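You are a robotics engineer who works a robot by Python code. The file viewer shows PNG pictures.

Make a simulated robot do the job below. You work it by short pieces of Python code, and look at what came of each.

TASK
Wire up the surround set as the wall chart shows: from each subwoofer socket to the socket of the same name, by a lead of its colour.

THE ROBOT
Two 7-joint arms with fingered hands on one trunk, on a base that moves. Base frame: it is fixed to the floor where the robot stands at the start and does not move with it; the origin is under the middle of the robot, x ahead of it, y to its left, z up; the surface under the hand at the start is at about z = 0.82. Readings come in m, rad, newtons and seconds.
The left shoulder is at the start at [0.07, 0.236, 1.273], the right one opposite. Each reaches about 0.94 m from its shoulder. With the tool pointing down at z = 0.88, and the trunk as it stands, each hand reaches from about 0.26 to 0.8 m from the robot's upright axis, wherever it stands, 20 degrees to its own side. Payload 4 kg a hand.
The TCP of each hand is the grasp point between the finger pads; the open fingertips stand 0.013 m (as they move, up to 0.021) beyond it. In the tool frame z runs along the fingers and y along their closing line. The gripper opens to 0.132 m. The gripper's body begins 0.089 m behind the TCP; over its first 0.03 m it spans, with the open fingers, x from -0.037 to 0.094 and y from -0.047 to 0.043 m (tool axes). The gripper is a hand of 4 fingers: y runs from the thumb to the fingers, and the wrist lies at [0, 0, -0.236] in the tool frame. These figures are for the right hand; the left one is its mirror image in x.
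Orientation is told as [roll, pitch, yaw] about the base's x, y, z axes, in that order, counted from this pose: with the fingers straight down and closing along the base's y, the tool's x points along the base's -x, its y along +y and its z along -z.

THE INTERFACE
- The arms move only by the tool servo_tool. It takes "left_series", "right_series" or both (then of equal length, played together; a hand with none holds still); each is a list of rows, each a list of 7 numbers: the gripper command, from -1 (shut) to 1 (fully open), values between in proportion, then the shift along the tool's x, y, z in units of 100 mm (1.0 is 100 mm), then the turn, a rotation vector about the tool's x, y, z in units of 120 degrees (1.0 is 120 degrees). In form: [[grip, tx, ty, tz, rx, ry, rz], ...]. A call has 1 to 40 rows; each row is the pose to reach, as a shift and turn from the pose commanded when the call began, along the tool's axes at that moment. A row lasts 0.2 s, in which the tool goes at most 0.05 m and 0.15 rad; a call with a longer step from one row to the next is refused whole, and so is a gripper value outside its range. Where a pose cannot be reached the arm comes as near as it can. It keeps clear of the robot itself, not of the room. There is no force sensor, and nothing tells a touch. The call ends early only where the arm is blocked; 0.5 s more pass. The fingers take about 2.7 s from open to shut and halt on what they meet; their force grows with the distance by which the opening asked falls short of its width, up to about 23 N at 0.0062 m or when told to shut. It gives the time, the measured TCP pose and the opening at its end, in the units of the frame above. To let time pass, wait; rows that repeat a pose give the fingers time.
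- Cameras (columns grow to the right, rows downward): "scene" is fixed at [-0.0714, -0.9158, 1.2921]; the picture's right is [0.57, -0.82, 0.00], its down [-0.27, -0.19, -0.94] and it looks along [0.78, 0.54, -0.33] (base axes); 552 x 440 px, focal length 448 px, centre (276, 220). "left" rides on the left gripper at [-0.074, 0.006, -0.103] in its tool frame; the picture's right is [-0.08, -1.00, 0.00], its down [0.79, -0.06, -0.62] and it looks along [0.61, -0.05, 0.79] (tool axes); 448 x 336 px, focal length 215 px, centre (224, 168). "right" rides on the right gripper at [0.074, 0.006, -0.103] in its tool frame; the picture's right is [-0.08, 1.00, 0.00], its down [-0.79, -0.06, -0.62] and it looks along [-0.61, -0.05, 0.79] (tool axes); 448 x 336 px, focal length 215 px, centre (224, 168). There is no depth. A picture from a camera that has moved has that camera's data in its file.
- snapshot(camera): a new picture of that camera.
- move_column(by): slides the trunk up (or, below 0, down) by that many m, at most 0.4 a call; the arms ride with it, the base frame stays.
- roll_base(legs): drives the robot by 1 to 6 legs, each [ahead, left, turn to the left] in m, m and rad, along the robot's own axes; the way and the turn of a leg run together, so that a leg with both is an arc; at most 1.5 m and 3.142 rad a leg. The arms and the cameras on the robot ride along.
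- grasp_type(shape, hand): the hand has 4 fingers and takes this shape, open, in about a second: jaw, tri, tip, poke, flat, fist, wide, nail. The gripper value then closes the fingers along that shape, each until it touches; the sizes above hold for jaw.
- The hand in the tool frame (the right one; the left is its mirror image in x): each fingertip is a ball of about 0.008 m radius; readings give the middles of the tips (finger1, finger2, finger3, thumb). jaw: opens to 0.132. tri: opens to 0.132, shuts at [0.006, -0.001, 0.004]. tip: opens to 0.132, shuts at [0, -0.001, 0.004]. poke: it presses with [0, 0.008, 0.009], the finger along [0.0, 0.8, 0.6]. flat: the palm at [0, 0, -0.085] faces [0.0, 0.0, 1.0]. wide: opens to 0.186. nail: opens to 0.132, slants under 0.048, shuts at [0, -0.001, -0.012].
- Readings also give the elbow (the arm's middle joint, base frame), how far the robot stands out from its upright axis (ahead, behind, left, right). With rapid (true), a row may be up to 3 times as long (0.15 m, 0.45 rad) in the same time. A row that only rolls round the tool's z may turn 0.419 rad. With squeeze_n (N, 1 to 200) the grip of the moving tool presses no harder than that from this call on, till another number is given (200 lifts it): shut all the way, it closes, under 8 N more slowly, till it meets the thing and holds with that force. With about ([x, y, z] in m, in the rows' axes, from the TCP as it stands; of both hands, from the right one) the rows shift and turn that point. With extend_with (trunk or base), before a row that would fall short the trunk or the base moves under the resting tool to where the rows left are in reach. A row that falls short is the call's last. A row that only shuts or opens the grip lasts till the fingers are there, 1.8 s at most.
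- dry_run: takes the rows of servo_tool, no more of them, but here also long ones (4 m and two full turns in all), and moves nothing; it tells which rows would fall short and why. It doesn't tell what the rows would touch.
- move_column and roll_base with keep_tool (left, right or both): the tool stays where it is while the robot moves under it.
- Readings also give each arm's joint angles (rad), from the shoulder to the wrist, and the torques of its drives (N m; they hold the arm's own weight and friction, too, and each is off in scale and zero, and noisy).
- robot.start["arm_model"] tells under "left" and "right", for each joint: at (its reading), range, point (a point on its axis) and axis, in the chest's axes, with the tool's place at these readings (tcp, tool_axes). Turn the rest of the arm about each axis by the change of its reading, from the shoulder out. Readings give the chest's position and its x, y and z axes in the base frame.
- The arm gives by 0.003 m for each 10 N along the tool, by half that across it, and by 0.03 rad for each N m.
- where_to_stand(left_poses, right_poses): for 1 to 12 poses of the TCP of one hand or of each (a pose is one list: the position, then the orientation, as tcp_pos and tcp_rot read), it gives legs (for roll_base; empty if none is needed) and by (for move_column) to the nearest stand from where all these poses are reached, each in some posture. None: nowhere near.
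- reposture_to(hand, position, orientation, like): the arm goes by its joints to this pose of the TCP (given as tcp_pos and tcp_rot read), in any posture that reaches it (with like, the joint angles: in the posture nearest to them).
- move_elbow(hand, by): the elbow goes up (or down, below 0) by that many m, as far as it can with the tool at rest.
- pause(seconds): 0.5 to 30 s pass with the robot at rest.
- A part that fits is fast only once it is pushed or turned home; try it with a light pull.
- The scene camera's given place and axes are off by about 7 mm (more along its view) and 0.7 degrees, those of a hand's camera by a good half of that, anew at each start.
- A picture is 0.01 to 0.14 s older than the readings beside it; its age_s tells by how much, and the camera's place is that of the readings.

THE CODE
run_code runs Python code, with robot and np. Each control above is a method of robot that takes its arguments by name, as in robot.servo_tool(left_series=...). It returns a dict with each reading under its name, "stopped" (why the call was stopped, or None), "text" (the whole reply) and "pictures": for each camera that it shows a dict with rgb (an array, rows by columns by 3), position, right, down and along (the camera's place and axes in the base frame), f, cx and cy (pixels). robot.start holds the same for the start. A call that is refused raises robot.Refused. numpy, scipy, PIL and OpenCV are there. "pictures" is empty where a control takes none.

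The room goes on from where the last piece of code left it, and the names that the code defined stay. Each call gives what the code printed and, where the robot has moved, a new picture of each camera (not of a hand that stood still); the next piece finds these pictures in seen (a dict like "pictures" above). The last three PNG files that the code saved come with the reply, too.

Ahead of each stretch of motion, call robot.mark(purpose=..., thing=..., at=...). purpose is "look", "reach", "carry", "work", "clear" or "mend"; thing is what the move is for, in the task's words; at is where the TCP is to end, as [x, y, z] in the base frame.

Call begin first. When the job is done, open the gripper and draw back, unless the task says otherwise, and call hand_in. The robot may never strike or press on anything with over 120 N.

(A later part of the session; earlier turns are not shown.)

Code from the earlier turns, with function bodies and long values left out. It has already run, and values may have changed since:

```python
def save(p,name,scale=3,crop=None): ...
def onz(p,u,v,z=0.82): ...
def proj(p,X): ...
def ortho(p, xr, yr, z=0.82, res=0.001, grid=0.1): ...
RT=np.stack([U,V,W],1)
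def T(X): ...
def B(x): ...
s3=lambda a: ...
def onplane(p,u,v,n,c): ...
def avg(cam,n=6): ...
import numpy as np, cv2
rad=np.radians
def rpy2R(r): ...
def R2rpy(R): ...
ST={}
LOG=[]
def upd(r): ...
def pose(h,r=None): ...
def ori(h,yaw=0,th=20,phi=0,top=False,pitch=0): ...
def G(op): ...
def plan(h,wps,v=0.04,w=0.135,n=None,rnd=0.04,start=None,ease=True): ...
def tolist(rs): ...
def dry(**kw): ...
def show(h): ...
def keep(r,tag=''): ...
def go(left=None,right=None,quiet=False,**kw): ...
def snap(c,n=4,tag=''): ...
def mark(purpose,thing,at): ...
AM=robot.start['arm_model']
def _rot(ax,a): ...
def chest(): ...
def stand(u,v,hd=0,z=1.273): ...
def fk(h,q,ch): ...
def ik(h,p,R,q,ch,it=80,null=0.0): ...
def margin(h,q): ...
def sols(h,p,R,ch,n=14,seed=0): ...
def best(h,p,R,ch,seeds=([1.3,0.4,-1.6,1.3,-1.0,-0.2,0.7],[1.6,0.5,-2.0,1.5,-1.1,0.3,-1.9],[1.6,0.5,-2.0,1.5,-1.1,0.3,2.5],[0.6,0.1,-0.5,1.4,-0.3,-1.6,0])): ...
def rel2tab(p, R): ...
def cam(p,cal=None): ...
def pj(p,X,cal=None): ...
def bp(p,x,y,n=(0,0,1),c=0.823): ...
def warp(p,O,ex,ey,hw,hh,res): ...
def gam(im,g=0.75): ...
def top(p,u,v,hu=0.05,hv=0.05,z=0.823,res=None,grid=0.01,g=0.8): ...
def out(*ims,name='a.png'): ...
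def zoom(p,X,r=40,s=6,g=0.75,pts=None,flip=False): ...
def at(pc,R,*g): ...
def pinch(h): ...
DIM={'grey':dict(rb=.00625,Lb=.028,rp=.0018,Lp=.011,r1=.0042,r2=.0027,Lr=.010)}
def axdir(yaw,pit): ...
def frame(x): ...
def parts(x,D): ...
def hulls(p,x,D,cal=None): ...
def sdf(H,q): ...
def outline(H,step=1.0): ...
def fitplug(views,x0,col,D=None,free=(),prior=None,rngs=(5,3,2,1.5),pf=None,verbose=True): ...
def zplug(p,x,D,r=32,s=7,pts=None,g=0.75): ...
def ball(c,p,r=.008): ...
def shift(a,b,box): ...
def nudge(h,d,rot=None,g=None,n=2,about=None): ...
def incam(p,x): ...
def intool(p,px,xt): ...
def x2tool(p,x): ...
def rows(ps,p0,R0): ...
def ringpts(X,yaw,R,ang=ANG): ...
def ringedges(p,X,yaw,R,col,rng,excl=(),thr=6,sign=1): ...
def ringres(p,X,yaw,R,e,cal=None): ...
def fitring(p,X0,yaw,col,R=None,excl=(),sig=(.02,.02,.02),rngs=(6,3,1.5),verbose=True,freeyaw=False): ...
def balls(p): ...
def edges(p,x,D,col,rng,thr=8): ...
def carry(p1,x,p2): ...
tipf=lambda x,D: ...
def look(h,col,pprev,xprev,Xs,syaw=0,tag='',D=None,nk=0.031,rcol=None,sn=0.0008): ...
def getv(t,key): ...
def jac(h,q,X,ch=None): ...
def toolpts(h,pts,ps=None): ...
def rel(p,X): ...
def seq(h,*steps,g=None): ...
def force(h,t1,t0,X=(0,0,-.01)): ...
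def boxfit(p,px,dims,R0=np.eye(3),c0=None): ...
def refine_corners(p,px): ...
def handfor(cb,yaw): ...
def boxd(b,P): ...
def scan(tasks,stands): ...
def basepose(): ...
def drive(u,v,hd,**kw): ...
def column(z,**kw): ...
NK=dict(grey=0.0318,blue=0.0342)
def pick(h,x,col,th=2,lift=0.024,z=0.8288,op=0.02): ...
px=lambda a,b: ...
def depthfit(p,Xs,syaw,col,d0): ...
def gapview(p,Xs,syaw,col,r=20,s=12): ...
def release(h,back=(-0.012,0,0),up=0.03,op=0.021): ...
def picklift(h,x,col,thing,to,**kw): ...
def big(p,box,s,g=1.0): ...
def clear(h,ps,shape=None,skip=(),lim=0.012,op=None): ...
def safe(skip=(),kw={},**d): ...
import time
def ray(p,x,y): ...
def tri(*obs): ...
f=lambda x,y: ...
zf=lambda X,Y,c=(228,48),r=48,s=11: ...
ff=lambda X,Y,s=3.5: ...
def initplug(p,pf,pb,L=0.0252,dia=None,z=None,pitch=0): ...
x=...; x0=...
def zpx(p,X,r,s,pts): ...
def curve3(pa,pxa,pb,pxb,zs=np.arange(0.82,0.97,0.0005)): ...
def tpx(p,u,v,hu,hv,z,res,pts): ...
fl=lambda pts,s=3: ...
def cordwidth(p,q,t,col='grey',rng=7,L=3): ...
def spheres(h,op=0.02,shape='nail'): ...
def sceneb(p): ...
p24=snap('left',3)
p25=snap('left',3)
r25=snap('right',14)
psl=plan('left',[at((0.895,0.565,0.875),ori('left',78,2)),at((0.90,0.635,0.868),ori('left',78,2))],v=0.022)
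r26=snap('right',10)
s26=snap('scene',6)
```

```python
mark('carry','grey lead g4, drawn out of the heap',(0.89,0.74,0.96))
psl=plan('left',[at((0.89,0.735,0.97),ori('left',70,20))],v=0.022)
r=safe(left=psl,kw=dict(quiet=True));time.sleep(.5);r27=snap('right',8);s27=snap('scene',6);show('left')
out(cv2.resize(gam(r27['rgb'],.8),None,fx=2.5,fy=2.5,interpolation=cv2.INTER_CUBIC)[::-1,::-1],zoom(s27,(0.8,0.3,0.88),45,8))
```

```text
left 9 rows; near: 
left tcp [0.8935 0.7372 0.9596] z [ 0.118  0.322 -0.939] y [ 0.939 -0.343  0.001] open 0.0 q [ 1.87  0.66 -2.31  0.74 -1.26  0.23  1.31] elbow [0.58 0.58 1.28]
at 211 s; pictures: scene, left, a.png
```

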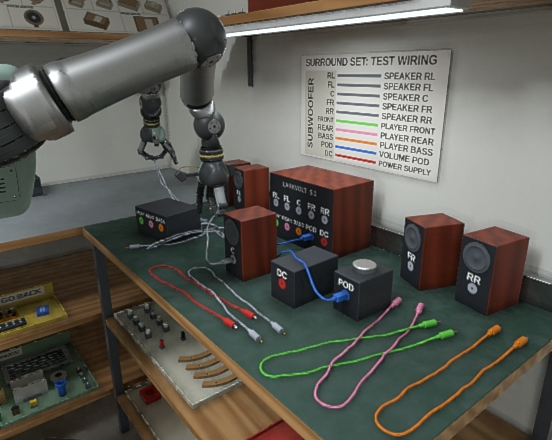

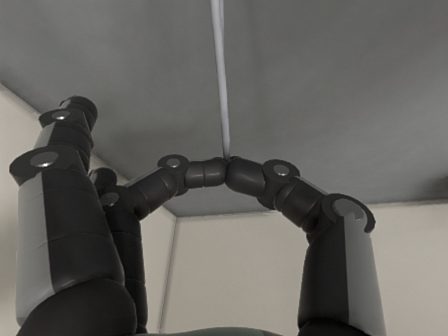

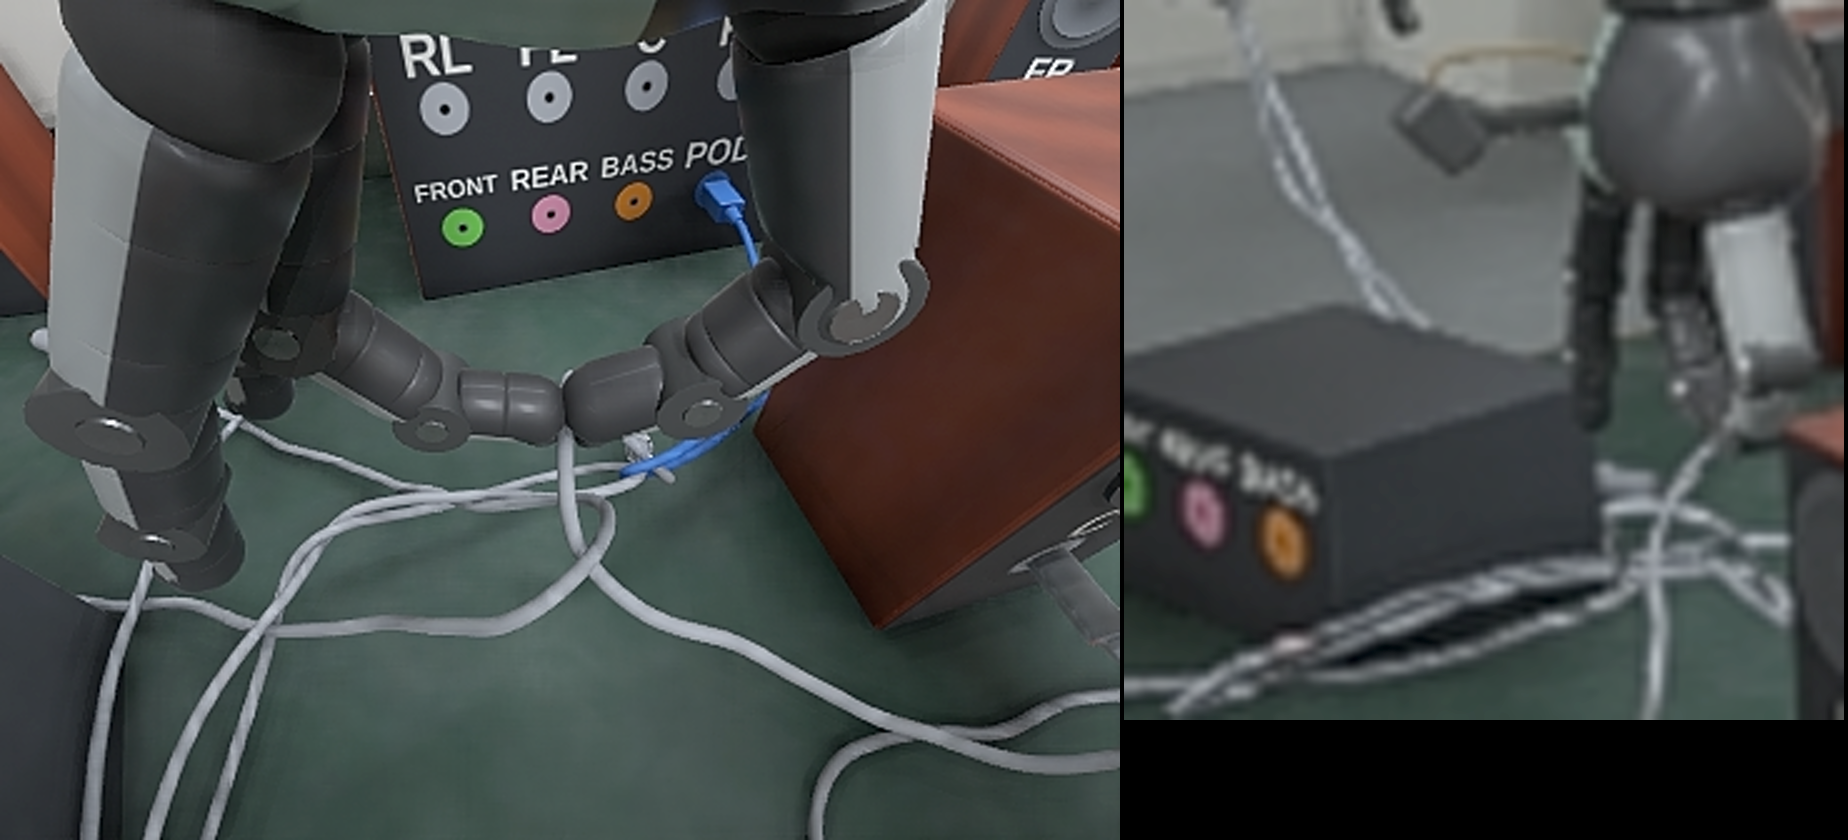

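```python
mark('carry','grey lead g4, laid out on the side table',(0.56,0.755,0.83))
psl=plan('left',[at((0.84,0.83,0.92),ori('left',85,16)),at((0.77,0.875,0.875),ori('left',100,10)),at((0.66,0.845,0.86),ori('left',118,4)),at((0.56,0.755,0.852),ori('left',130,2))],v=0.034)
Rr=ori('right',-20,2)
psr=plan('right',[at((0.765,0.066,0.858),Rr)],v=0.012)
psl+=[(psl[-1][0],psl[-1][1],G(0.02))];psr+=[psr[-1]]*(len(psl)-len(psr)-1)+[(psr[-1][0],Rr,G(0.016))]
r=safe(left=psl,right=psr,kw=dict(quiet=True));time.sleep(.5)
mark('clear','grey leads',(0.80,0.09,0.95))
psl=plan('left',[at((0.565,0.75,0.89),ori('left',128,2)),at((0.70,0.60,1.02),ori('left',20,-4))],v=0.04)
psr=plan('right',[at((0.765,0.068,0.89),Rr),at((0.79,0.10,0.985),ori('right',-5,-6))],v=0.03)
r=safe(left=psl,right=psr,kw=dict(quiet=True));time.sleep(.5)
r28=snap('right',10);p28=snap('left',4);s28=snap('scene',6)
out(top(r28,0.82,0.12,0.16,0.22,z=0.826,res=0.0003,grid=0.05))
out(top(p28,0.80,0.55,0.25,0.3,z=0.826,res=0.0006,grid=0.05),name='b.png')
```

```text
left 17 rows; near: bench-spare 6mm@15
right 17 rows; near: 
left hand would fall short: row 4, 5, 6, 7 (row 4: joint 3 at its end (1 is at the shoulder); short by 0.005 m and 0.017 rad; another posture of the arm reaches the last pose; with extend_with the robot looks for a place from which the rows are in reach)
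left fingertips at the last pose, as now bent (base frame): [[0.838, 0.569,
Traceback (most recent call last):
  File "code138", line 6, in <module>
    r=safe(left=psl,right=psr,kw=dict(quiet=True));time.sleep(.5)
RuntimeError: NOT MOVED
at 211 s; pictures: scene
```

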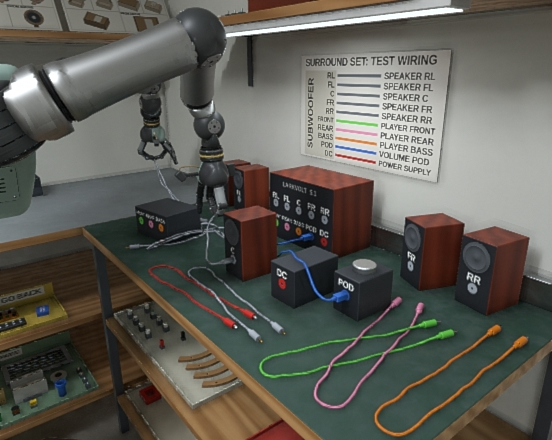

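```python
for th,z1,z2 in ((25,0.97,0.95),(30,0.96,0.92),(22,1.0,1.0)):
    psl=plan('left',[at((0.84,0.815,z1),ori('left',75,th)),at((0.76,0.865,z2),ori('left',85,th)),at((0.65,0.835,0.885),ori('left',105,16)),at((0.56,0.755,0.854),ori('left',120,6))],v=0.034)
    print(th,z1,z2,dry(left=psl)[:200]);clear('left',psl)
```

```text
25 0.97 0.95 left hand would fall short: row 13, 14, 15 (row 13: joint 3, 5 at its end (1 is at the shoulder); short by 0.006 m and 0.017 rad; another posture of the arm reaches the last pose; with extend_with the
left 15 rows; near: bench-spare 7mm@14
30 0.96 0.92 left hand would fall short: row 13, 14, 15 (row 13: joint 3, 5 at its end (1 is at the shoulder); short by 0.004 m and 0.0 rad; another posture of the arm reaches the last pose; with extend_with the r
left 15 rows; near: bench-spare 7mm@14
22 1.0 1.0 left hand would fall short: row 14, 15, 16 (row 14: joint 3, 5 at its end (1 is at the shoulder); short by 0.006 m and 0.017 rad; another posture of the arm reaches the last pose; with extend_with the
left 16 rows; near: bench-spare 7mm@15
at 211 s; pictures: scene
```

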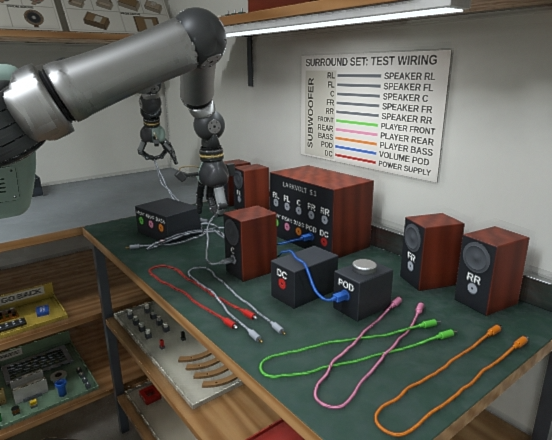

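```python
ch=chest();q=ST['left_joint angles']
print(ch[0])
for u in (0.55,0.65,0.75,0.85,0.95):
    print(u,[round(best('left',*at((u,v,0.829),ori('left',0,2)),ch)[0],2) for v in (0.4,0.5,0.6,0.7,0.8)])
for ph,th in ((0,25),(-15,25),(15,25),(-20,10)):
    psl=plan('left',[at((0.84,0.815,0.97),ori('left',75,25)),at((0.76,0.865,0.94),ori('left',85,25)),at((0.65,0.82,0.90),ori('left',100,th,ph)),at((0.57,0.72,0.875),ori('left',110,th,ph))],v=0.034)
    print(ph,th,dry(left=psl)[:150]);clear('left',psl)
```

```text
[0.2284 0.1464 1.2134]
0.55 [np.float64(0.07), np.float64(0.11), np.float64(0.23), np.float64(0.37), np.float64(0.38)]
0.65 [np.float64(0.21), np.float64(0.17), np.float64(0.15), np.float64(0.16), np.float64(0.16)]
0.75 [np.float64(0.24), np.float64(0.21), np.float64(0.19), np.float64(0.18), np.float64(0.18)]
0.85 [np.float64(0.24), np.float64(0.22), np.float64(0.2), np.float64(0.26), np.float64(0.28)]
0.95 [np.float64(0.46), np.float64(0.42), np.float64(0.35), np.float64(-0.31), np.float64(-0.86)]
0 25 left hand would fall short: row 12, 13, 14, 15 (row 12: joint 3, 5 at its end (1 is at the shoulder); short by 0.011 m and 0.017 rad; another posture 
left 15 rows; near: 
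-15 25 left hand would fall short: row 11, 12, 13, 14, 15 (row 11: joint 3, 5 at its end (1 is at the shoulder); short by 0.012 m and 0.017 rad; another post
left 15 rows; near: bench-spare 2mm@14
15 25 left hand would fall short: row 12 (row 12: joint 5 at its end (1 is at the shoulder); short by 0.006 m and 0.0 rad; another posture of the arm reache
left 15 rows; near: 
-20 10 left hand would fall short: row 11, 12, 13, 14, 15, 16 (row 11: joint 3, 5 at its end (1 is at the shoulder); short by 0.017 m and 0.07 rad; another p
left 16 rows; near: bench-spare 0mm@15
at 211 s; pictures: scene
```

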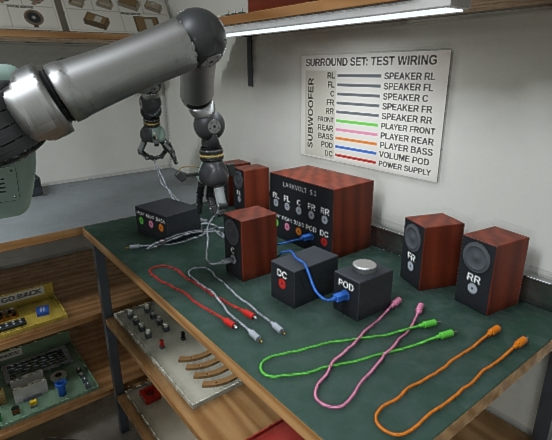

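```python
for ph,th,e in ((22,22,(0.58,0.76,0.865)),(25,15,(0.58,0.76,0.865)),(20,20,(0.61,0.79,0.865)),(28,25,(0.57,0.75,0.865))):
    psl=plan('left',[at((0.84,0.815,0.97),ori('left',75,25)),at((0.76,0.865,0.94),ori('left',85,25,6)),at((0.66,0.835,0.895),ori('left',98,th,ph*.7)),at(e,ori('left',108,th,ph))],v=0.034)
    print(ph,th,dry(left=psl)[:150]);clear('left',psl)
```

```text
22 22 every row is in reach
left fingertips at the last pose, as now bent (base frame): [[0.86, 0.544, 0.871], [0.785, 0.558, 0.865], [0.851, 0.586, 0.888],
left 14 rows; near: 
25 15 every row is in reach
left fingertips at the last pose, as now bent (base frame): [[0.859, 0.541, 0.878], [0.785, 0.558, 0.865], [0.851, 0.585, 0.889]
left 14 rows; near: 
20 20 every row is in reach
left fingertips at the last pose, as now bent (base frame): [[0.897, 0.563, 0.869], [0.822, 0.578, 0.864], [0.89, 0.606, 0.884],
left 13 rows; near: 
28 25 every row is in reach
left fingertips at the last pose, as now bent (base frame): [[0.847, 0.538, 0.88], [0.772, 0.552, 0.866], [0.835, 0.579, 0.897],
left 15 rows; near:
at 211 s; pictures: scene
```

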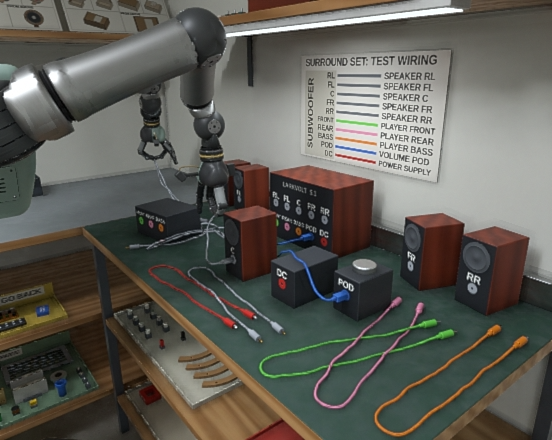

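```python
mark('carry','grey lead g4, laid out on the side table',(0.58,0.76,0.84))
Rl=ori('left',108,18,24)
psl=plan('left',[at((0.84,0.815,0.97),ori('left',75,25)),at((0.76,0.868,0.94),ori('left',85,25,6)),at((0.66,0.84,0.89),ori('left',98,20,17)),at((0.58,0.762,0.856),Rl)],v=0.034)
Rr=ori('right',-20,2)
psr=plan('right',[at((0.765,0.066,0.858),Rr)],v=0.012)
psl+=[(psl[-1][0],psl[-1][1],G(0.02))];psr+=[psr[-1]]*(len(psl)-len(psr)-1)+[(psr[-1][0],Rr,G(0.016))]
r=safe(left=psl,right=psr,kw=dict(quiet=True));time.sleep(.5)
mark('clear','grey leads',(0.79,0.10,0.97))
psl=plan('left',[at((0.585,0.755,0.90),Rl),at((0.70,0.62,1.0),ori('left',45,4,8)),at((0.78,0.52,1.01),ori('left',0,-2))],v=0.04)
psr=plan('right',[at((0.765,0.068,0.89),Rr),at((0.79,0.10,0.985),ori('right',-5,-6))],v=0.03)
r=safe(left=psl,right=psr,kw=dict(quiet=True));time.sleep(.5)
r28=snap('right',10);p28=snap('left',4);s28=snap('scene',6)
out(top(r28,0.82,0.12,0.16,0.22,z=0.826,res=0.0003,grid=0.05))
out(top(p28,0.85,0.52,0.2,0.3,z=0.826,res=0.0005,grid=0.05),name='b.png')
```

```text
left 16 rows; near: 
right 16 rows; near: 
left 18 rows; near: 
right 7 rows; near:
at 223 s; pictures: scene, right, left, a.png, b.png
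```

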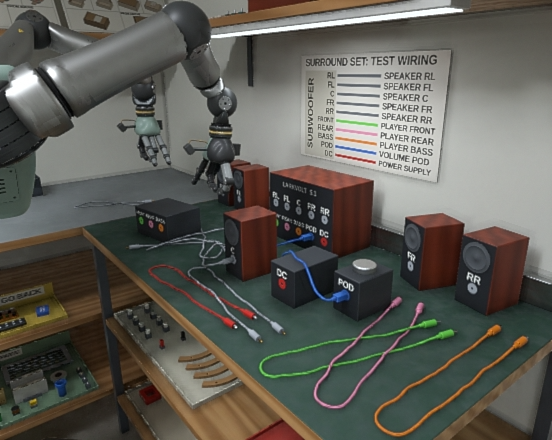

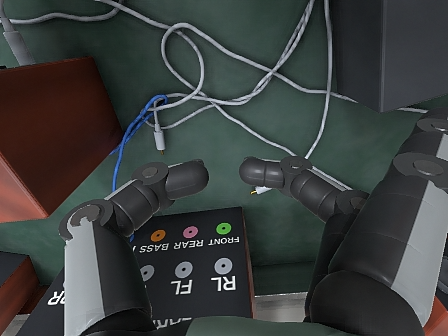

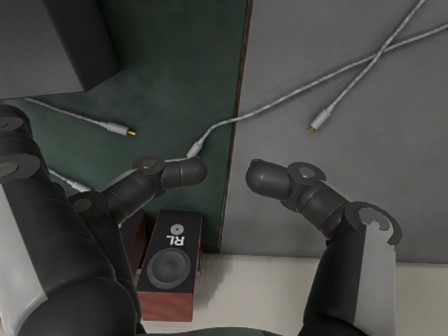

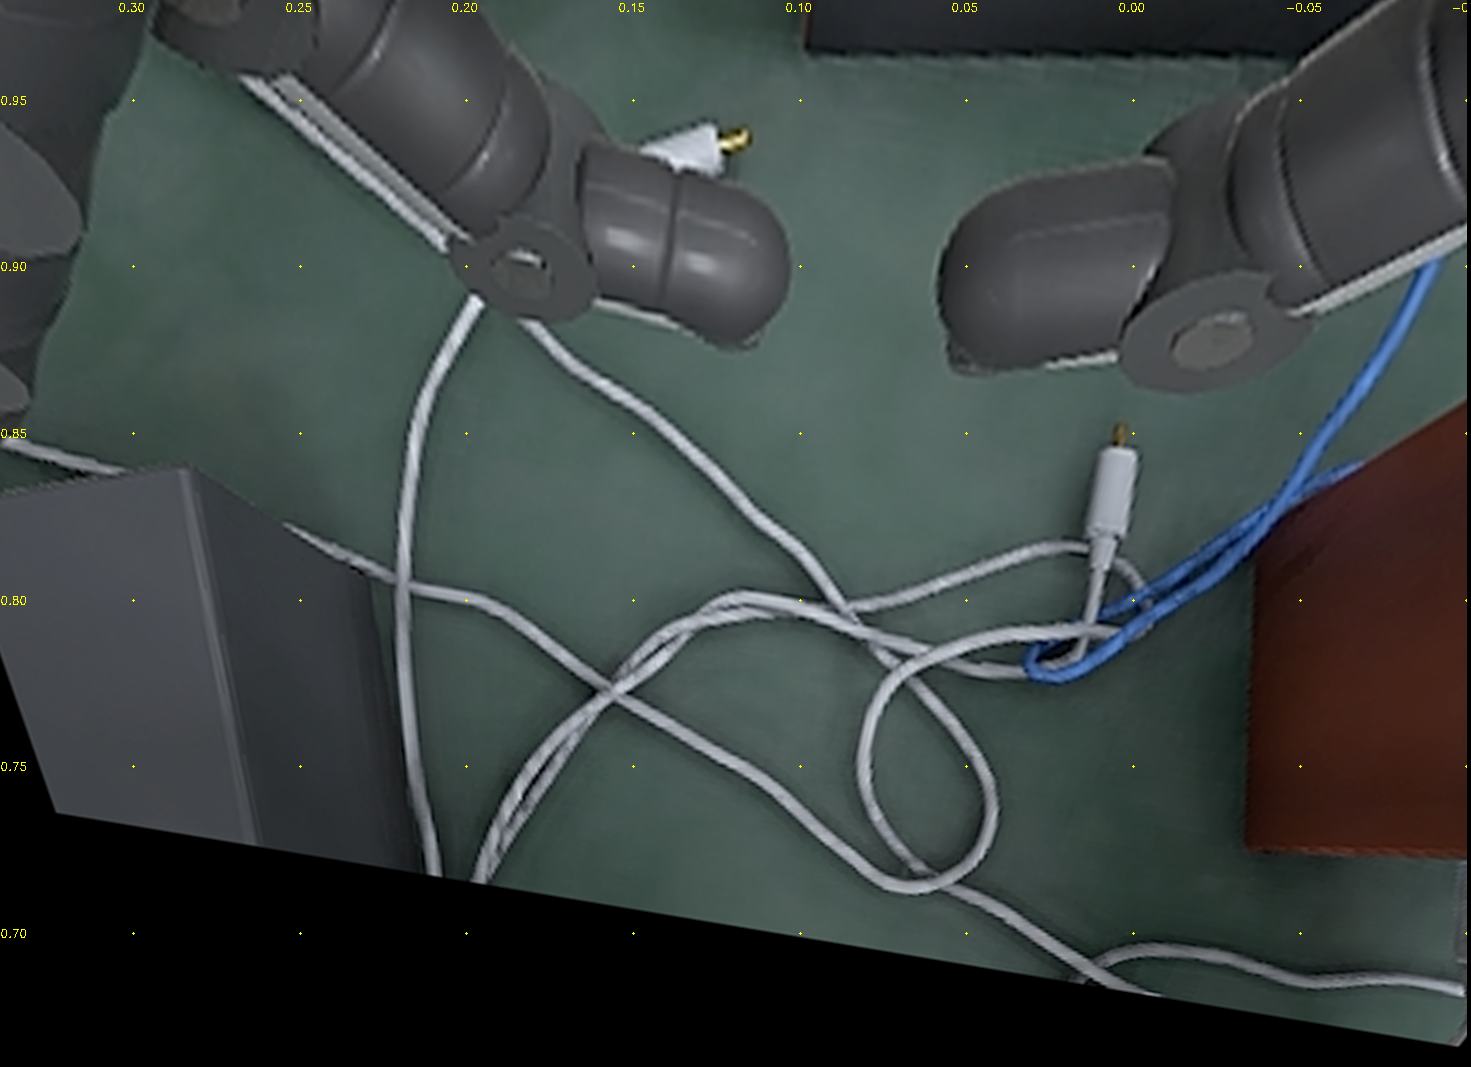

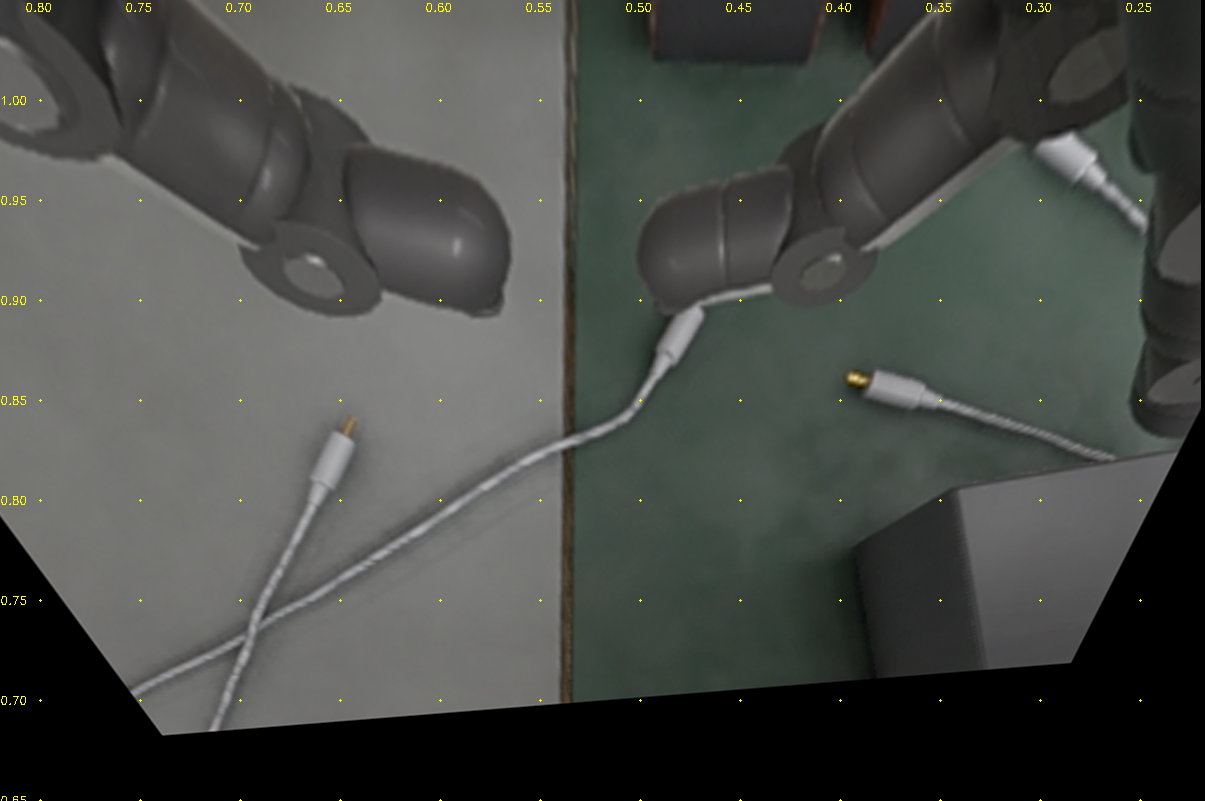

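```python
r28=snap('right',16)
out(zoom(r28,(225,75),80,9,flip=True,g=.9))
out(zoom(s28,(0.66,0.17,0.83),55,9),name='b.png')
```

```text
at 223 s; pictures: a.png, b.png
```

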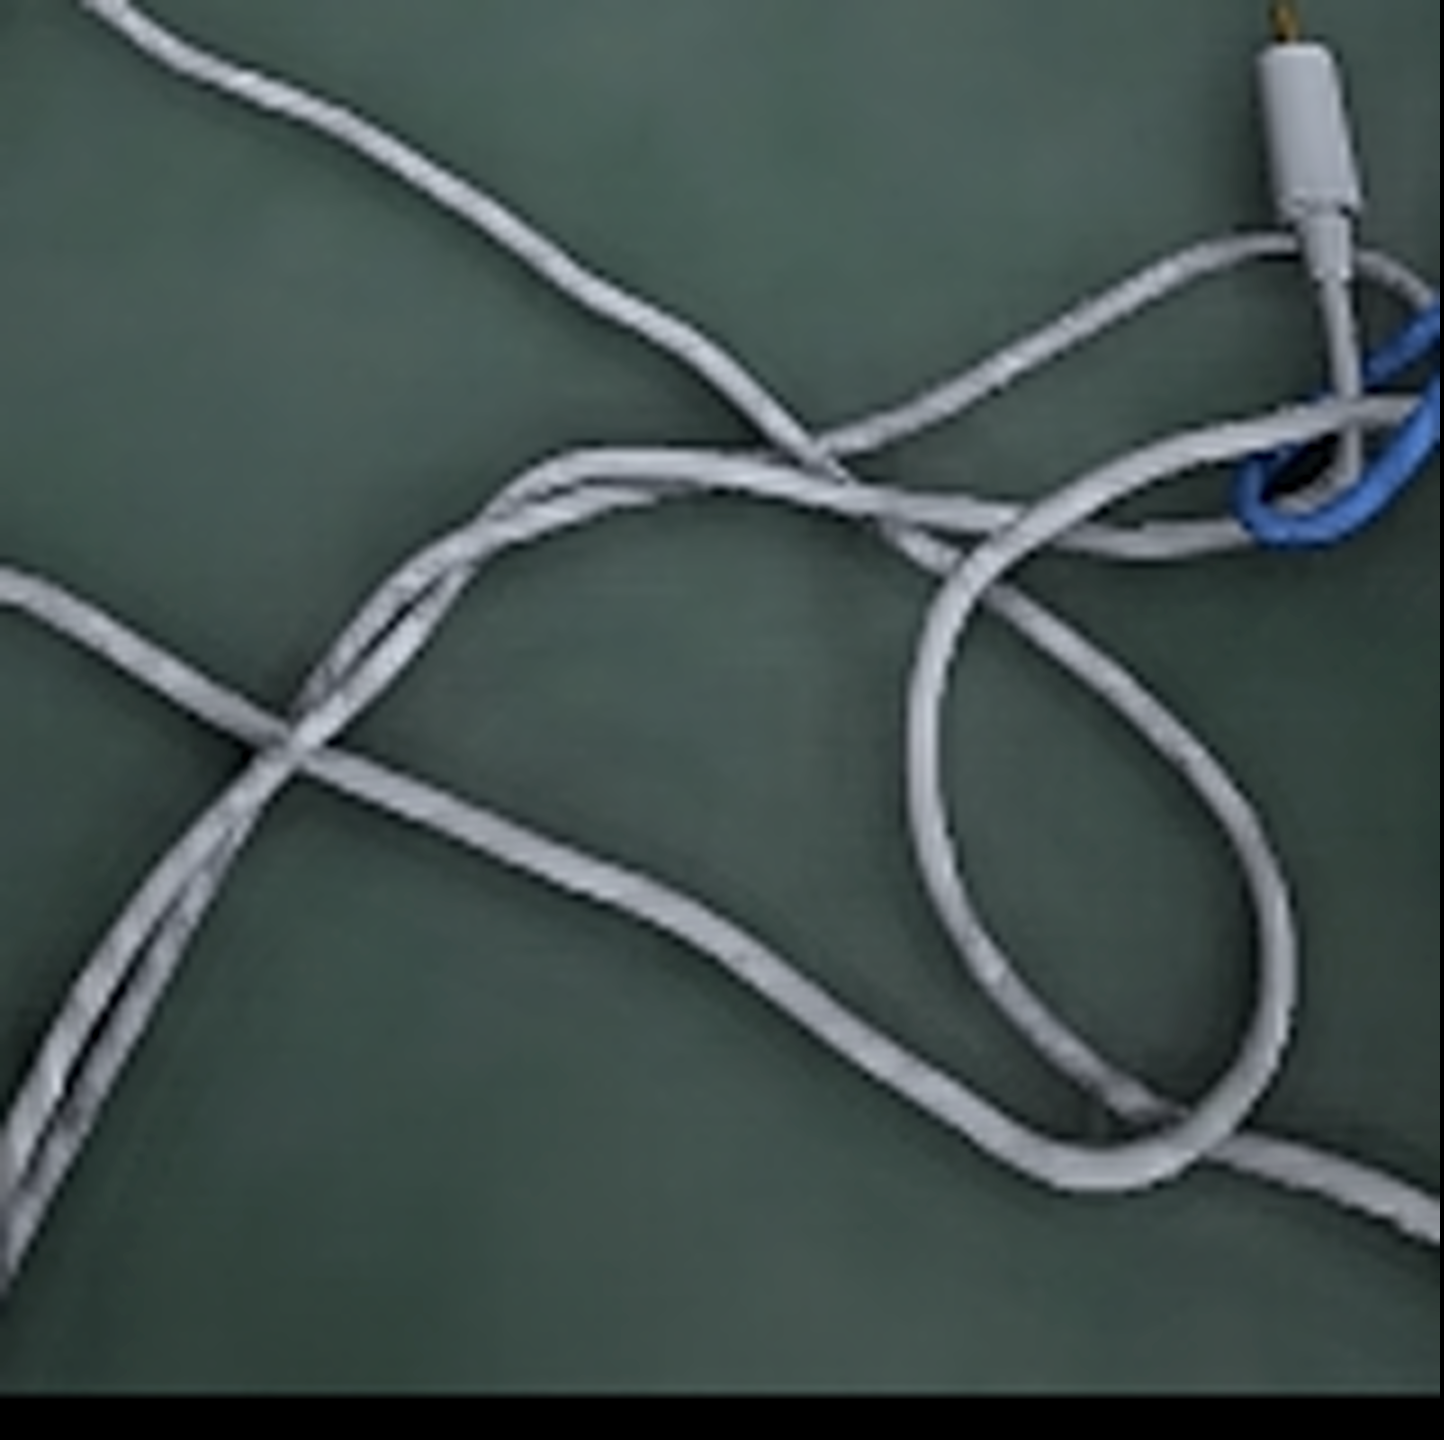

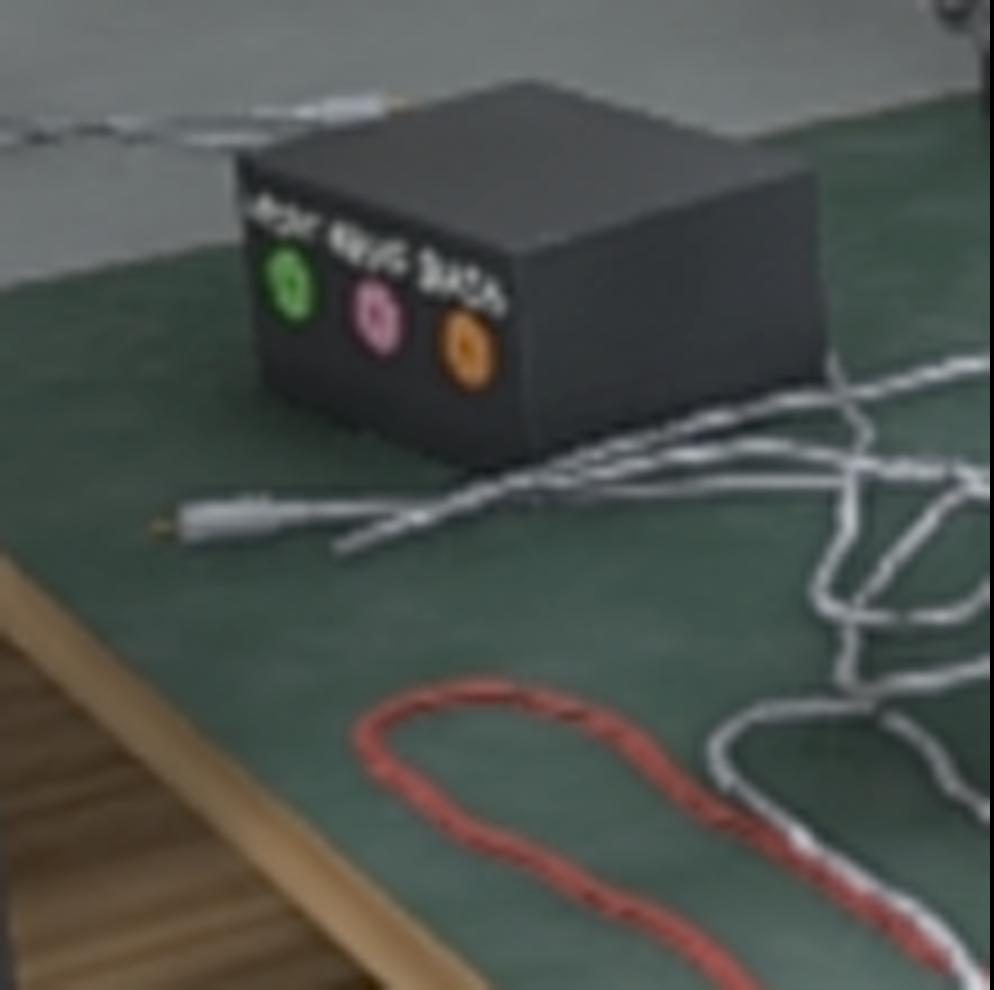

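```python
Rl=ori('left',-72,2)
gp=np.array([0.926,0.158,0.862])
mark('reach','grey lead plug for speaker FL',(0.926,0.158,0.817))
psl=plan('left',[at((0.88,0.27,0.975),ori('left',-50,2),G(0.02)),at((0.922,0.165,0.915),Rl),at(gp,Rl)],v=0.042)
psr=plan('right',[at((0.73,0.0,1.045),ori('right',-5,-4))],v=0.035)
r=safe(left=psl,right=psr,kw=dict(quiet=True));time.sleep(.5);p29=snap('left',4,'over P_R')
x0=np.r_[0.936,0.127,0.8268,rad(-72),0]
x,_=fitplug([p29],x0,'grey',prior=[.02,.02,.001,.3,.05],rngs=(8,5,3,2,1.5))
out(zplug(p29,x,DIM['grey'],45,7),cv2.resize(gam(p29['rgb'],.8),None,fx=2,fy=2,interpolation=cv2.INTER_CUBIC))
```

```text
left 13 rows; near: 
right 6 rows; near: 
left hand would fall short: row 4, 5, 6, 7, 8, 9, 10, 11, 12, 13 (row 4: joint 1, 2 at its end (1 is at the shoulder); short by 0.011 m and 0.035 rad; another posture of the arm reaches the last pose; with extend_with the robot looks for a place from which the rows are in reach)
left fingertips at the last pose, as now bent (bas
Traceback (most recent call last):
  File "code144", line 6, in <module>
    r=safe(left=psl,right=psr,kw=dict(quiet=True));time.sleep(.5);p29=snap('left',4,'over P_R')
RuntimeError: NOT MOVED
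at 223 s; pictures: scene
```

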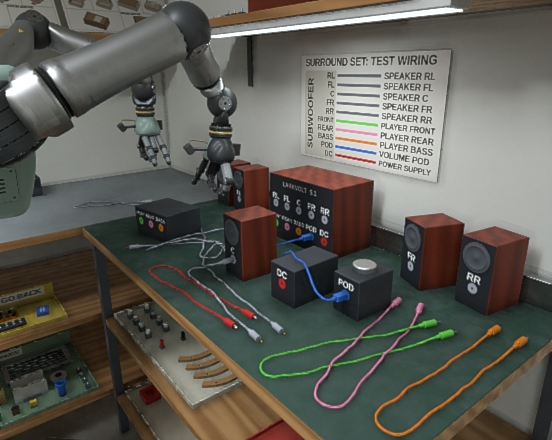

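```python
show('left');print(AM['left']['Rg'].T);ch=chest();print(ch[0])
p0,R0=pose('left')
for m,q,e in sols('left',p0,R0,ch,n=20): print(round(m,2),q.round(2),e.round(2))
print()
for m,q,e in sols('left',*at((0.922,0.165,0.93),Rl),ch,n=20): print(round(m,2),q.round(2),e.round(2))
print(fk('left',ST['left_joint angles'],ch)[2].round(2))
```

```text
left tcp [0.778  0.5156 0.9988] z [-0.026  0.006 -1.   ] y [ 0.001 -1.    -0.006] open 0.0203 q [-0.76  2.47  0.53  1.62 -1.1   0.59  0.76] elbow [0.51 0.58 1.4 ]
[[-1.1519 -0.4014 -2.5656  0.0349 -1.4661 -2.0071 -3.002 ]
 [ 2.9671  2.5656  2.5656  2.5133  1.4661  2.0071  3.002 ]]
[0.2263 0.1467 1.2114]
0.13 [ 2.19 -0.27  2.21  1.61  1.1   0.6   1.86] [0.58 0.31 1.39]
0.07 [-0.76  2.49  0.52  1.62 -1.08  0.6   0.77] [0.51 0.58 1.4 ]
0.06 [ 2.18  0.8  -2.23  1.55 -1.41  0.42  0.64] [0.52 0.62 1.34]

0.09 [ 1.1  -0.31  0.15  0.72 -0.83 -1.91 -1.82] [0.6  0.28 1.09]
0.04 [ 1.78 -0.26 -2.52  0.58 -1.02  0.94 -0.22] [0.62 0.28 1.26]
0.0 [ 1.29 -0.4  -0.24  0.34  1.19 -1.72  2.72] [0.61 0.24 1.15]
[[0.29 0.31 1.21]
 [0.29 0.38 1.21]
 [0.35 0.45 1.27]
 [0.51 0.59 1.4 ]
 [0.75 0.48 1.3 ]
 [0.78 0.52 1.24]
 [0.78 0.52 1.18]]
at 223 s; pictures: none, as the robot has not moved
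```

```python
q0=np.array(ST['left_joint angles'])
def jsim(h,q0,q1,ch,n=11):
    for f in np.linspace(0,1,n):
        p,R,pts,ax=fk(h,q0+(q1-q0)*f,ch);print(' %.1f'%f,p.round(2),'z',R[:,2].round(2),'elbow',pts[3].round(2),'wrist',pts[5].round(2))
for tgt,yaw in (((0.78,0.40,1.03),-25),((0.70,0.45,1.05),-20),((0.68,0.60,1.05),0)):
    P,R=at(tgt,ori('left',yaw,2))
    q1,e,_=ik('left',P,R,[2.1,0.6,-2.1,1.7,-1.2,0.4,0.3],ch,null=0.5);print(tgt,q1.round(2),e);jsim('left',q0,q1,ch)
```

```text
(0.78, 0.4, 1.03) [ 2.19  0.66 -2.14  1.7  -1.32  0.43  0.53] 9.649680119778935e-05
 0.0 [0.77 0.52 1.  ] z [-0.03  0.   -1.  ] elbow [0.51 0.59 1.4 ] wrist [0.78 0.52 1.24]
 0.1 [0.74 0.64 1.04] z [ 0.07 -0.   -1.  ] elbow [0.43 0.64 1.41] wrist [0.72 0.64 1.28]
 0.2 [0.69 0.71 1.04] z [ 0.14 -0.08 -0.99] elbow [0.35 0.68 1.38] wrist [0.65 0.73 1.27]
 0.3 [0.65 0.72 1.  ] z [ 0.19 -0.22 -0.96] elbow [0.31 0.71 1.33] wrist [0.61 0.77 1.22]
 0.4 [0.65 0.68 0.94] z [ 0.21 -0.38 -0.9 ] elbow [0.3  0.73 1.26] wrist [0.6  0.77 1.16]
 0.5 [0.67 0.61 0.91] z [ 0.18 -0.53 -0.83] elbow [0.33 0.73 1.21] wrist [0.63 0.73 1.1 ]
 0.6 [0.7  0.52 0.9 ] z [ 0.1  -0.61 -0.79] elbow [0.38 0.72 1.17] wrist [0.68 0.66 1.08]
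 0.7 [0.73 0.44 0.91] z [-0.   -0.61 -0.79] elbow [0.44 0.7  1.18] wrist [0.73 0.58 1.1 ]
 0.8 [0.74 0.38 0.93] z [-0.07 -0.5  -0.86] elbow [0.5  0.66 1.22] wrist [0.76 0.5  1.14]
 0.9 [0.76 0.37 0.97] z [-0.07 -0.29 -0.95] elbow [0.54 0.62 1.28] wrist [0.77 0.44 1.19]
 1.0 [0.78 0.4  1.02] z [ 0.03 -0.01 -1.  ] elbow [0.54 0.57 1.37] wrist [0.77 0.4  1.25]
(0.7, 0.45, 1.05) [ 2.36  0.9  -2.16  2.   -1.41  0.42  0.65] 0.0001234776020586977
 0.0 [0.77 0.52 1.  ] z [-0.03  0.   -1.  ] elbow [0.51 0.59 1.4 ] wrist [0.78 0.52 1.24]
 0.1 [0.74 0.63 1.05] z [ 0.06  0.02 -1.  ] elbow [0.43 0.63 1.41] wrist [0.72 0.63 1.28]
 0.2 [0.68 0.7  1.05] z [ 0.12 -0.04 -0.99] elbow [0.35 0.67 1.4 ] wrist [0.65 0.71 1.29]
 0.3 [0.64 0.71 1.02] z [ 0.17 -0.17 -0.97] elbow [0.3  0.7  1.35] wrist [0.6  0.75 1.25]
 0.4 [0.63 0.68 0.98] z [ 0.19 -0.32 -0.93] elbow [0.28 0.72 1.29] wrist [0.58 0.75 1.2 ]
 0.5 [0.64 0.61 0.95] z [ 0.17 -0.46 -0.88] elbow [0.3  0.73 1.24] wrist [0.6  0.72 1.16]
 0.6 [0.66 0.54 0.94] z [ 0.11 -0.54 -0.84] elbow [0.34 0.73 1.2 ] wrist [0.64 0.66 1.14]
 0.7 [0.68 0.47 0.95] z [ 0.03 -0.54 -0.84] elbow [0.39 0.72 1.2 ] wrist [0.67 0.6  1.15]
 0.8 [0.69 0.42 0.97] z [-0.03 -0.45 -0.89] elbow [0.44 0.7  1.23] wrist [0.7  0.53 1.18]
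 0.9 [0.69 0.42 1.  ] z [-0.03 -0.26 -0.96] elbow [0.47 0.67 1.29] wrist [0.7  0.48 1.23]
 1.0 [0.7  0.45 1.04] z [ 0.03 -0.01 -1.  ] elbow [0.47 0.64 1.36] wrist [0.69 0.45 1.27]
(0.68, 0.6, 1.05) [ 2.67  1.1  -2.56  1.86 -1.46  0.39  0.56] 6.506974666555746e-06
 0.0 [0.77 0.52 1.  ] z [-0.03  0.   -1.  ] elbow [0.51 0.59 1.4 ] wrist [0.78 0.52 1.24]
 0.1 [0.73 0.65 1.06] z [ 0.07  0.06 -1.  ] elbow [0.42 0.63 1.42] wrist [0.72 0.63 1.29]
 0.2 [0.67 0.73 1.07] z [ 0.13  0.02 -0.99] elbow [0.34 0.67 1.41] wrist [0.64 0.72 1.3 ]
 0.3 [0.61 0.76 1.04] z [ 0.17 -0.09 -0.98] elbow [0.28 0.7  1.36] wrist [0.57 0.78 1.27]
 0.4 [0.59 0.74 0.99] z [ 0.2  -0.24 -0.95] elbow [0.25 0.72 1.31] wrist [0.55 0.79 1.21]
 0.5 [0.6  0.68 0.94] z [ 0.19 -0.38 -0.91] elbow [0.26 0.73 1.25] wrist [0.56 0.77 1.16]
 0.6 [0.63 0.62 0.92] z [ 0.14 -0.47 -0.88] elbow [0.3  0.73 1.22] wrist [0.6  0.73 1.13]
 0.7 [0.65 0.56 0.93] z [ 0.06 -0.47 -0.88] elbow [0.35 0.73 1.21] wrist [0.64 0.68 1.14]
 0.8 [0.67 0.54 0.95] z [ 0.01 -0.39 -0.92] elbow [0.39 0.72 1.24] wrist [0.67 0.63 1.17]
 0.9 [0.68 0.55 0.98] z [ 0.   -0.22 -0.98] elbow [0.41 0.7  1.29] wrist [0.68 0.6  1.22]
 1.0 [0.68 0.6  1.04] z [ 0.03  0.   -1.  ] elbow [0.4  0.69 1.35] wrist [0.67 0.6  1.27]
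at 223 s; pictures: none, as the robot has not moved
```

```python
def repost(h,P,R,like):
    r=upd(robot.reposture_to(hand=h,position=[float(x) for x in B(P)],orientation=[float(x) for x in R2rpy(RT@R)],like=[float(x) for x in like]));LOG.append(r['text']);print(r['stopped'],ST['time']);show(h);return r
P,R=at((0.74,0.42,1.07),ori('left',-25,2))
q1,e,_=ik('left',P,R,[2.1,0.6,-2.1,1.7,-1.2,0.4,0.3],ch,null=0.5);print(q1.round(2))
mark('reach','grey lead plug for speaker FL',(0.926,0.158,0.817))
r=repost('left',P,R,q1)
```

```text
[ 2.35  0.74 -2.17  1.84 -1.37  0.49  0.55]
None 230.4
left tcp [0.7405 0.4164 1.0583] z [ 0.027 -0.017 -0.999] y [-0.421 -0.907  0.004] open 0.0203 q [ 2.35  0.75 -2.17  1.84 -1.38  0.5   0.55] elbow [0.5  0.6  1.39]
at 230 s; pictures: scene, left
```

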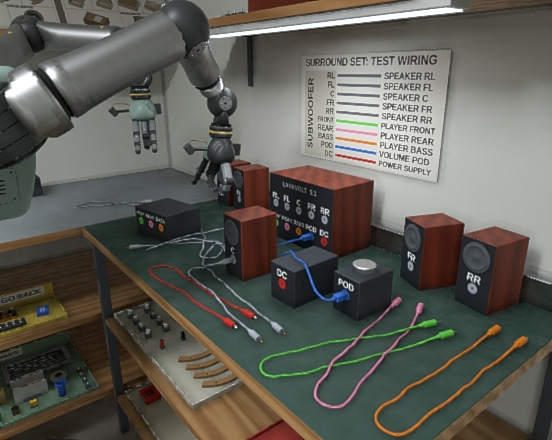

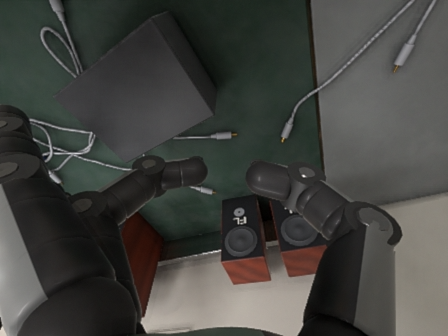

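```python
p28b=snap('left',4,'overview left')
gp=np.array([0.926,0.158,0.862])
psl=plan('left',[at((0.87,0.27,0.985),ori('left',-52,2),G(0.02)),at((0.922,0.165,0.915),Rl),at(gp,Rl)],v=0.042)
psr=plan('right',[at((0.73,0.0,1.045),ori('right',-5,-4))],v=0.035)
r=safe(left=psl,right=psr,kw=dict(quiet=True));time.sleep(.5);p29=snap('left',4,'over P_R');show('left')
x0=np.r_[0.936,0.127,0.8268,rad(-72),0]
x,_=fitplug([p29],x0,'grey',prior=[.02,.02,.001,.3,.05],rngs=(8,5,3,2,1.5))
out(zplug(p29,x,DIM['grey'],45,7),cv2.resize(gam(p29['rgb'],.8),None,fx=2,fy=2,interpolation=cv2.INTER_CUBIC))
```

```text
left 12 rows; near: 
right 6 rows; near: 
left tcp [0.9221 0.1591 0.8599] z [ 0.013 -0.028 -1.   ] y [-0.952 -0.306 -0.004] open 0.0203 q [ 1.67 -0.27 -2.51  0.52 -1.    0.86 -0.24] elbow [0.62 0.27 1.22]
plug front [0.9351 0.1245 0.8259] yaw,pitch [-70.8  -1.7] sd mm [0.3  0.71 0.79] [0.4 2.3] n [86] mad [0.18] {}
at 234 s; pictures: scene, right, left, a.png
```

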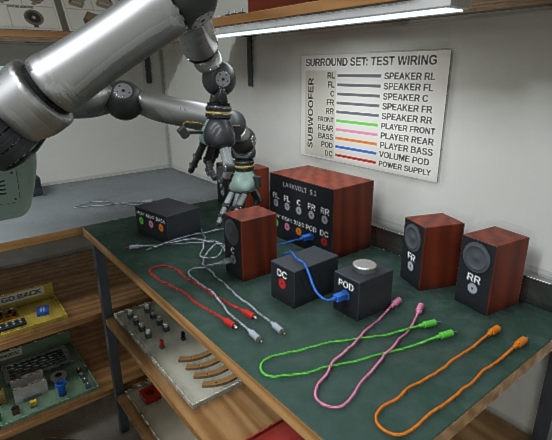

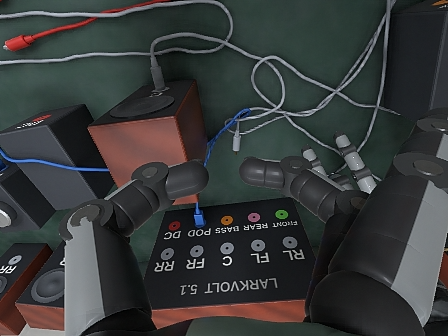

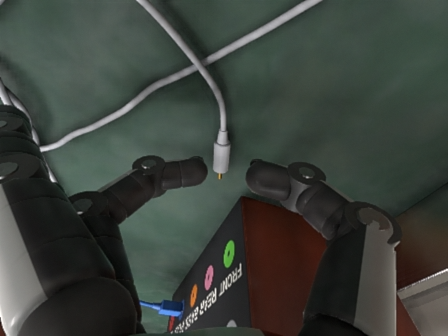

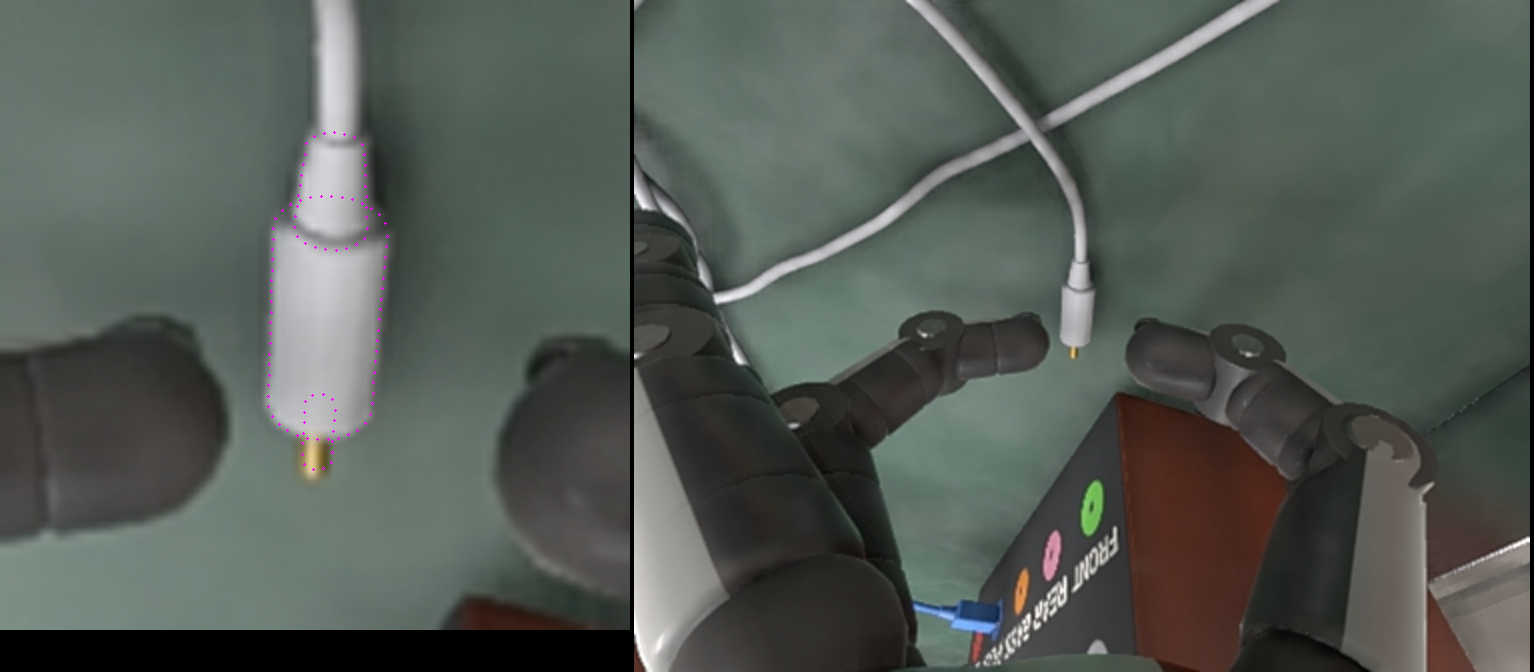

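```python
print(LOG[-1][:260]);print(chest()[0],basepose())
a=axdir(x[3],0);gp=x[:3]-a*NK['grey'];gp[2]=0.8288
ps=plan('left',[at(gp,ori('left',np.degrees(x[3]),2))],v=0.012);print(dry(left=ps)[:300])
tasks=[('P_R','left')+at(gp,ori('left',-71,2)),('FL','left')+at((1.0,0.345,0.865),ori('left',0,2)),('FL10','left')+at((1.0,0.345,0.865),ori('left',0,10)),('RL','left')+at((1.0,0.452,0.865),ori('left',0,2,20)),('g4up','left')+at((0.868,0.489,0.829),ori('left',-33,2)),('P_L','left')+at((0.835,0.005,0.829),ori('left',-8,2)),('g5','right')+at((0.755,0.045,0.829),ori('right',30,2))]
scan(tasks,[(0.222,0.14,0,1.21),(0.222,0.14,0,1.17),(0.222,0.14,0,1.13),(0.222,0.08,0,1.17),(0.222,0.05,0,1.17),(0.222,0.08,-6,1.17)])
```

```text
time: 233.9
left_tcp_pos: [0.9283, -0.1174, 0.8599]
left_tcp_rot: [-0.004, 0.031, 1.585]
left_opening: 0.0203
left_shape: nail
left_fingertips: [[-0.0227, 0.1016, -0.0118], [0.0001, 0.018, -0.0113], [0.0229, 0.1034, -0.0134], [-0.0002, -0.0202, -0.0127]]
left_
[0.2272 0.144  1.2096] (np.float64(0.220698202194927), np.float64(0.14004521965396433), np.float64(0.32692816169304684))
left hand would fall short: row 5, 6 (row 5: joint 3 at its end (1 is at the shoulder); short by 0.008 m and 0.0 rad; another posture of the arm reaches the last pose; with extend_with the robot looks for a place from which the rows are in reach)
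left fingertips at the last pose, as now bent (base f
                            P_R     FL   FL10     RL   g4up    P_L     g5
 0.22  0.14    0  1.21     -0.14  -0.45  -0.04  -0.44   0.22  -0.28   0.29
 0.22  0.14    0  1.17     -0.06  -0.41  -0.02  -0.45   0.19  -0.42   0.28
 0.22  0.14    0  1.13     -0.03  -0.51  -0.02  -0.49   0.17  -0.36   0.28
 0.22  0.08    0  1.17      0.16  -0.42  -0.01  -0.61   0.18   0.12   0.29
 0.22  0.05    0  1.17      0.28  -0.43  -0.02  -0.67   0.17   0.22   0.30
 0.22  0.08   -6  1.17      0.20  -0.23   0.24  -0.42   0.16   0.23   0.29
at 234 s; pictures: scene
```

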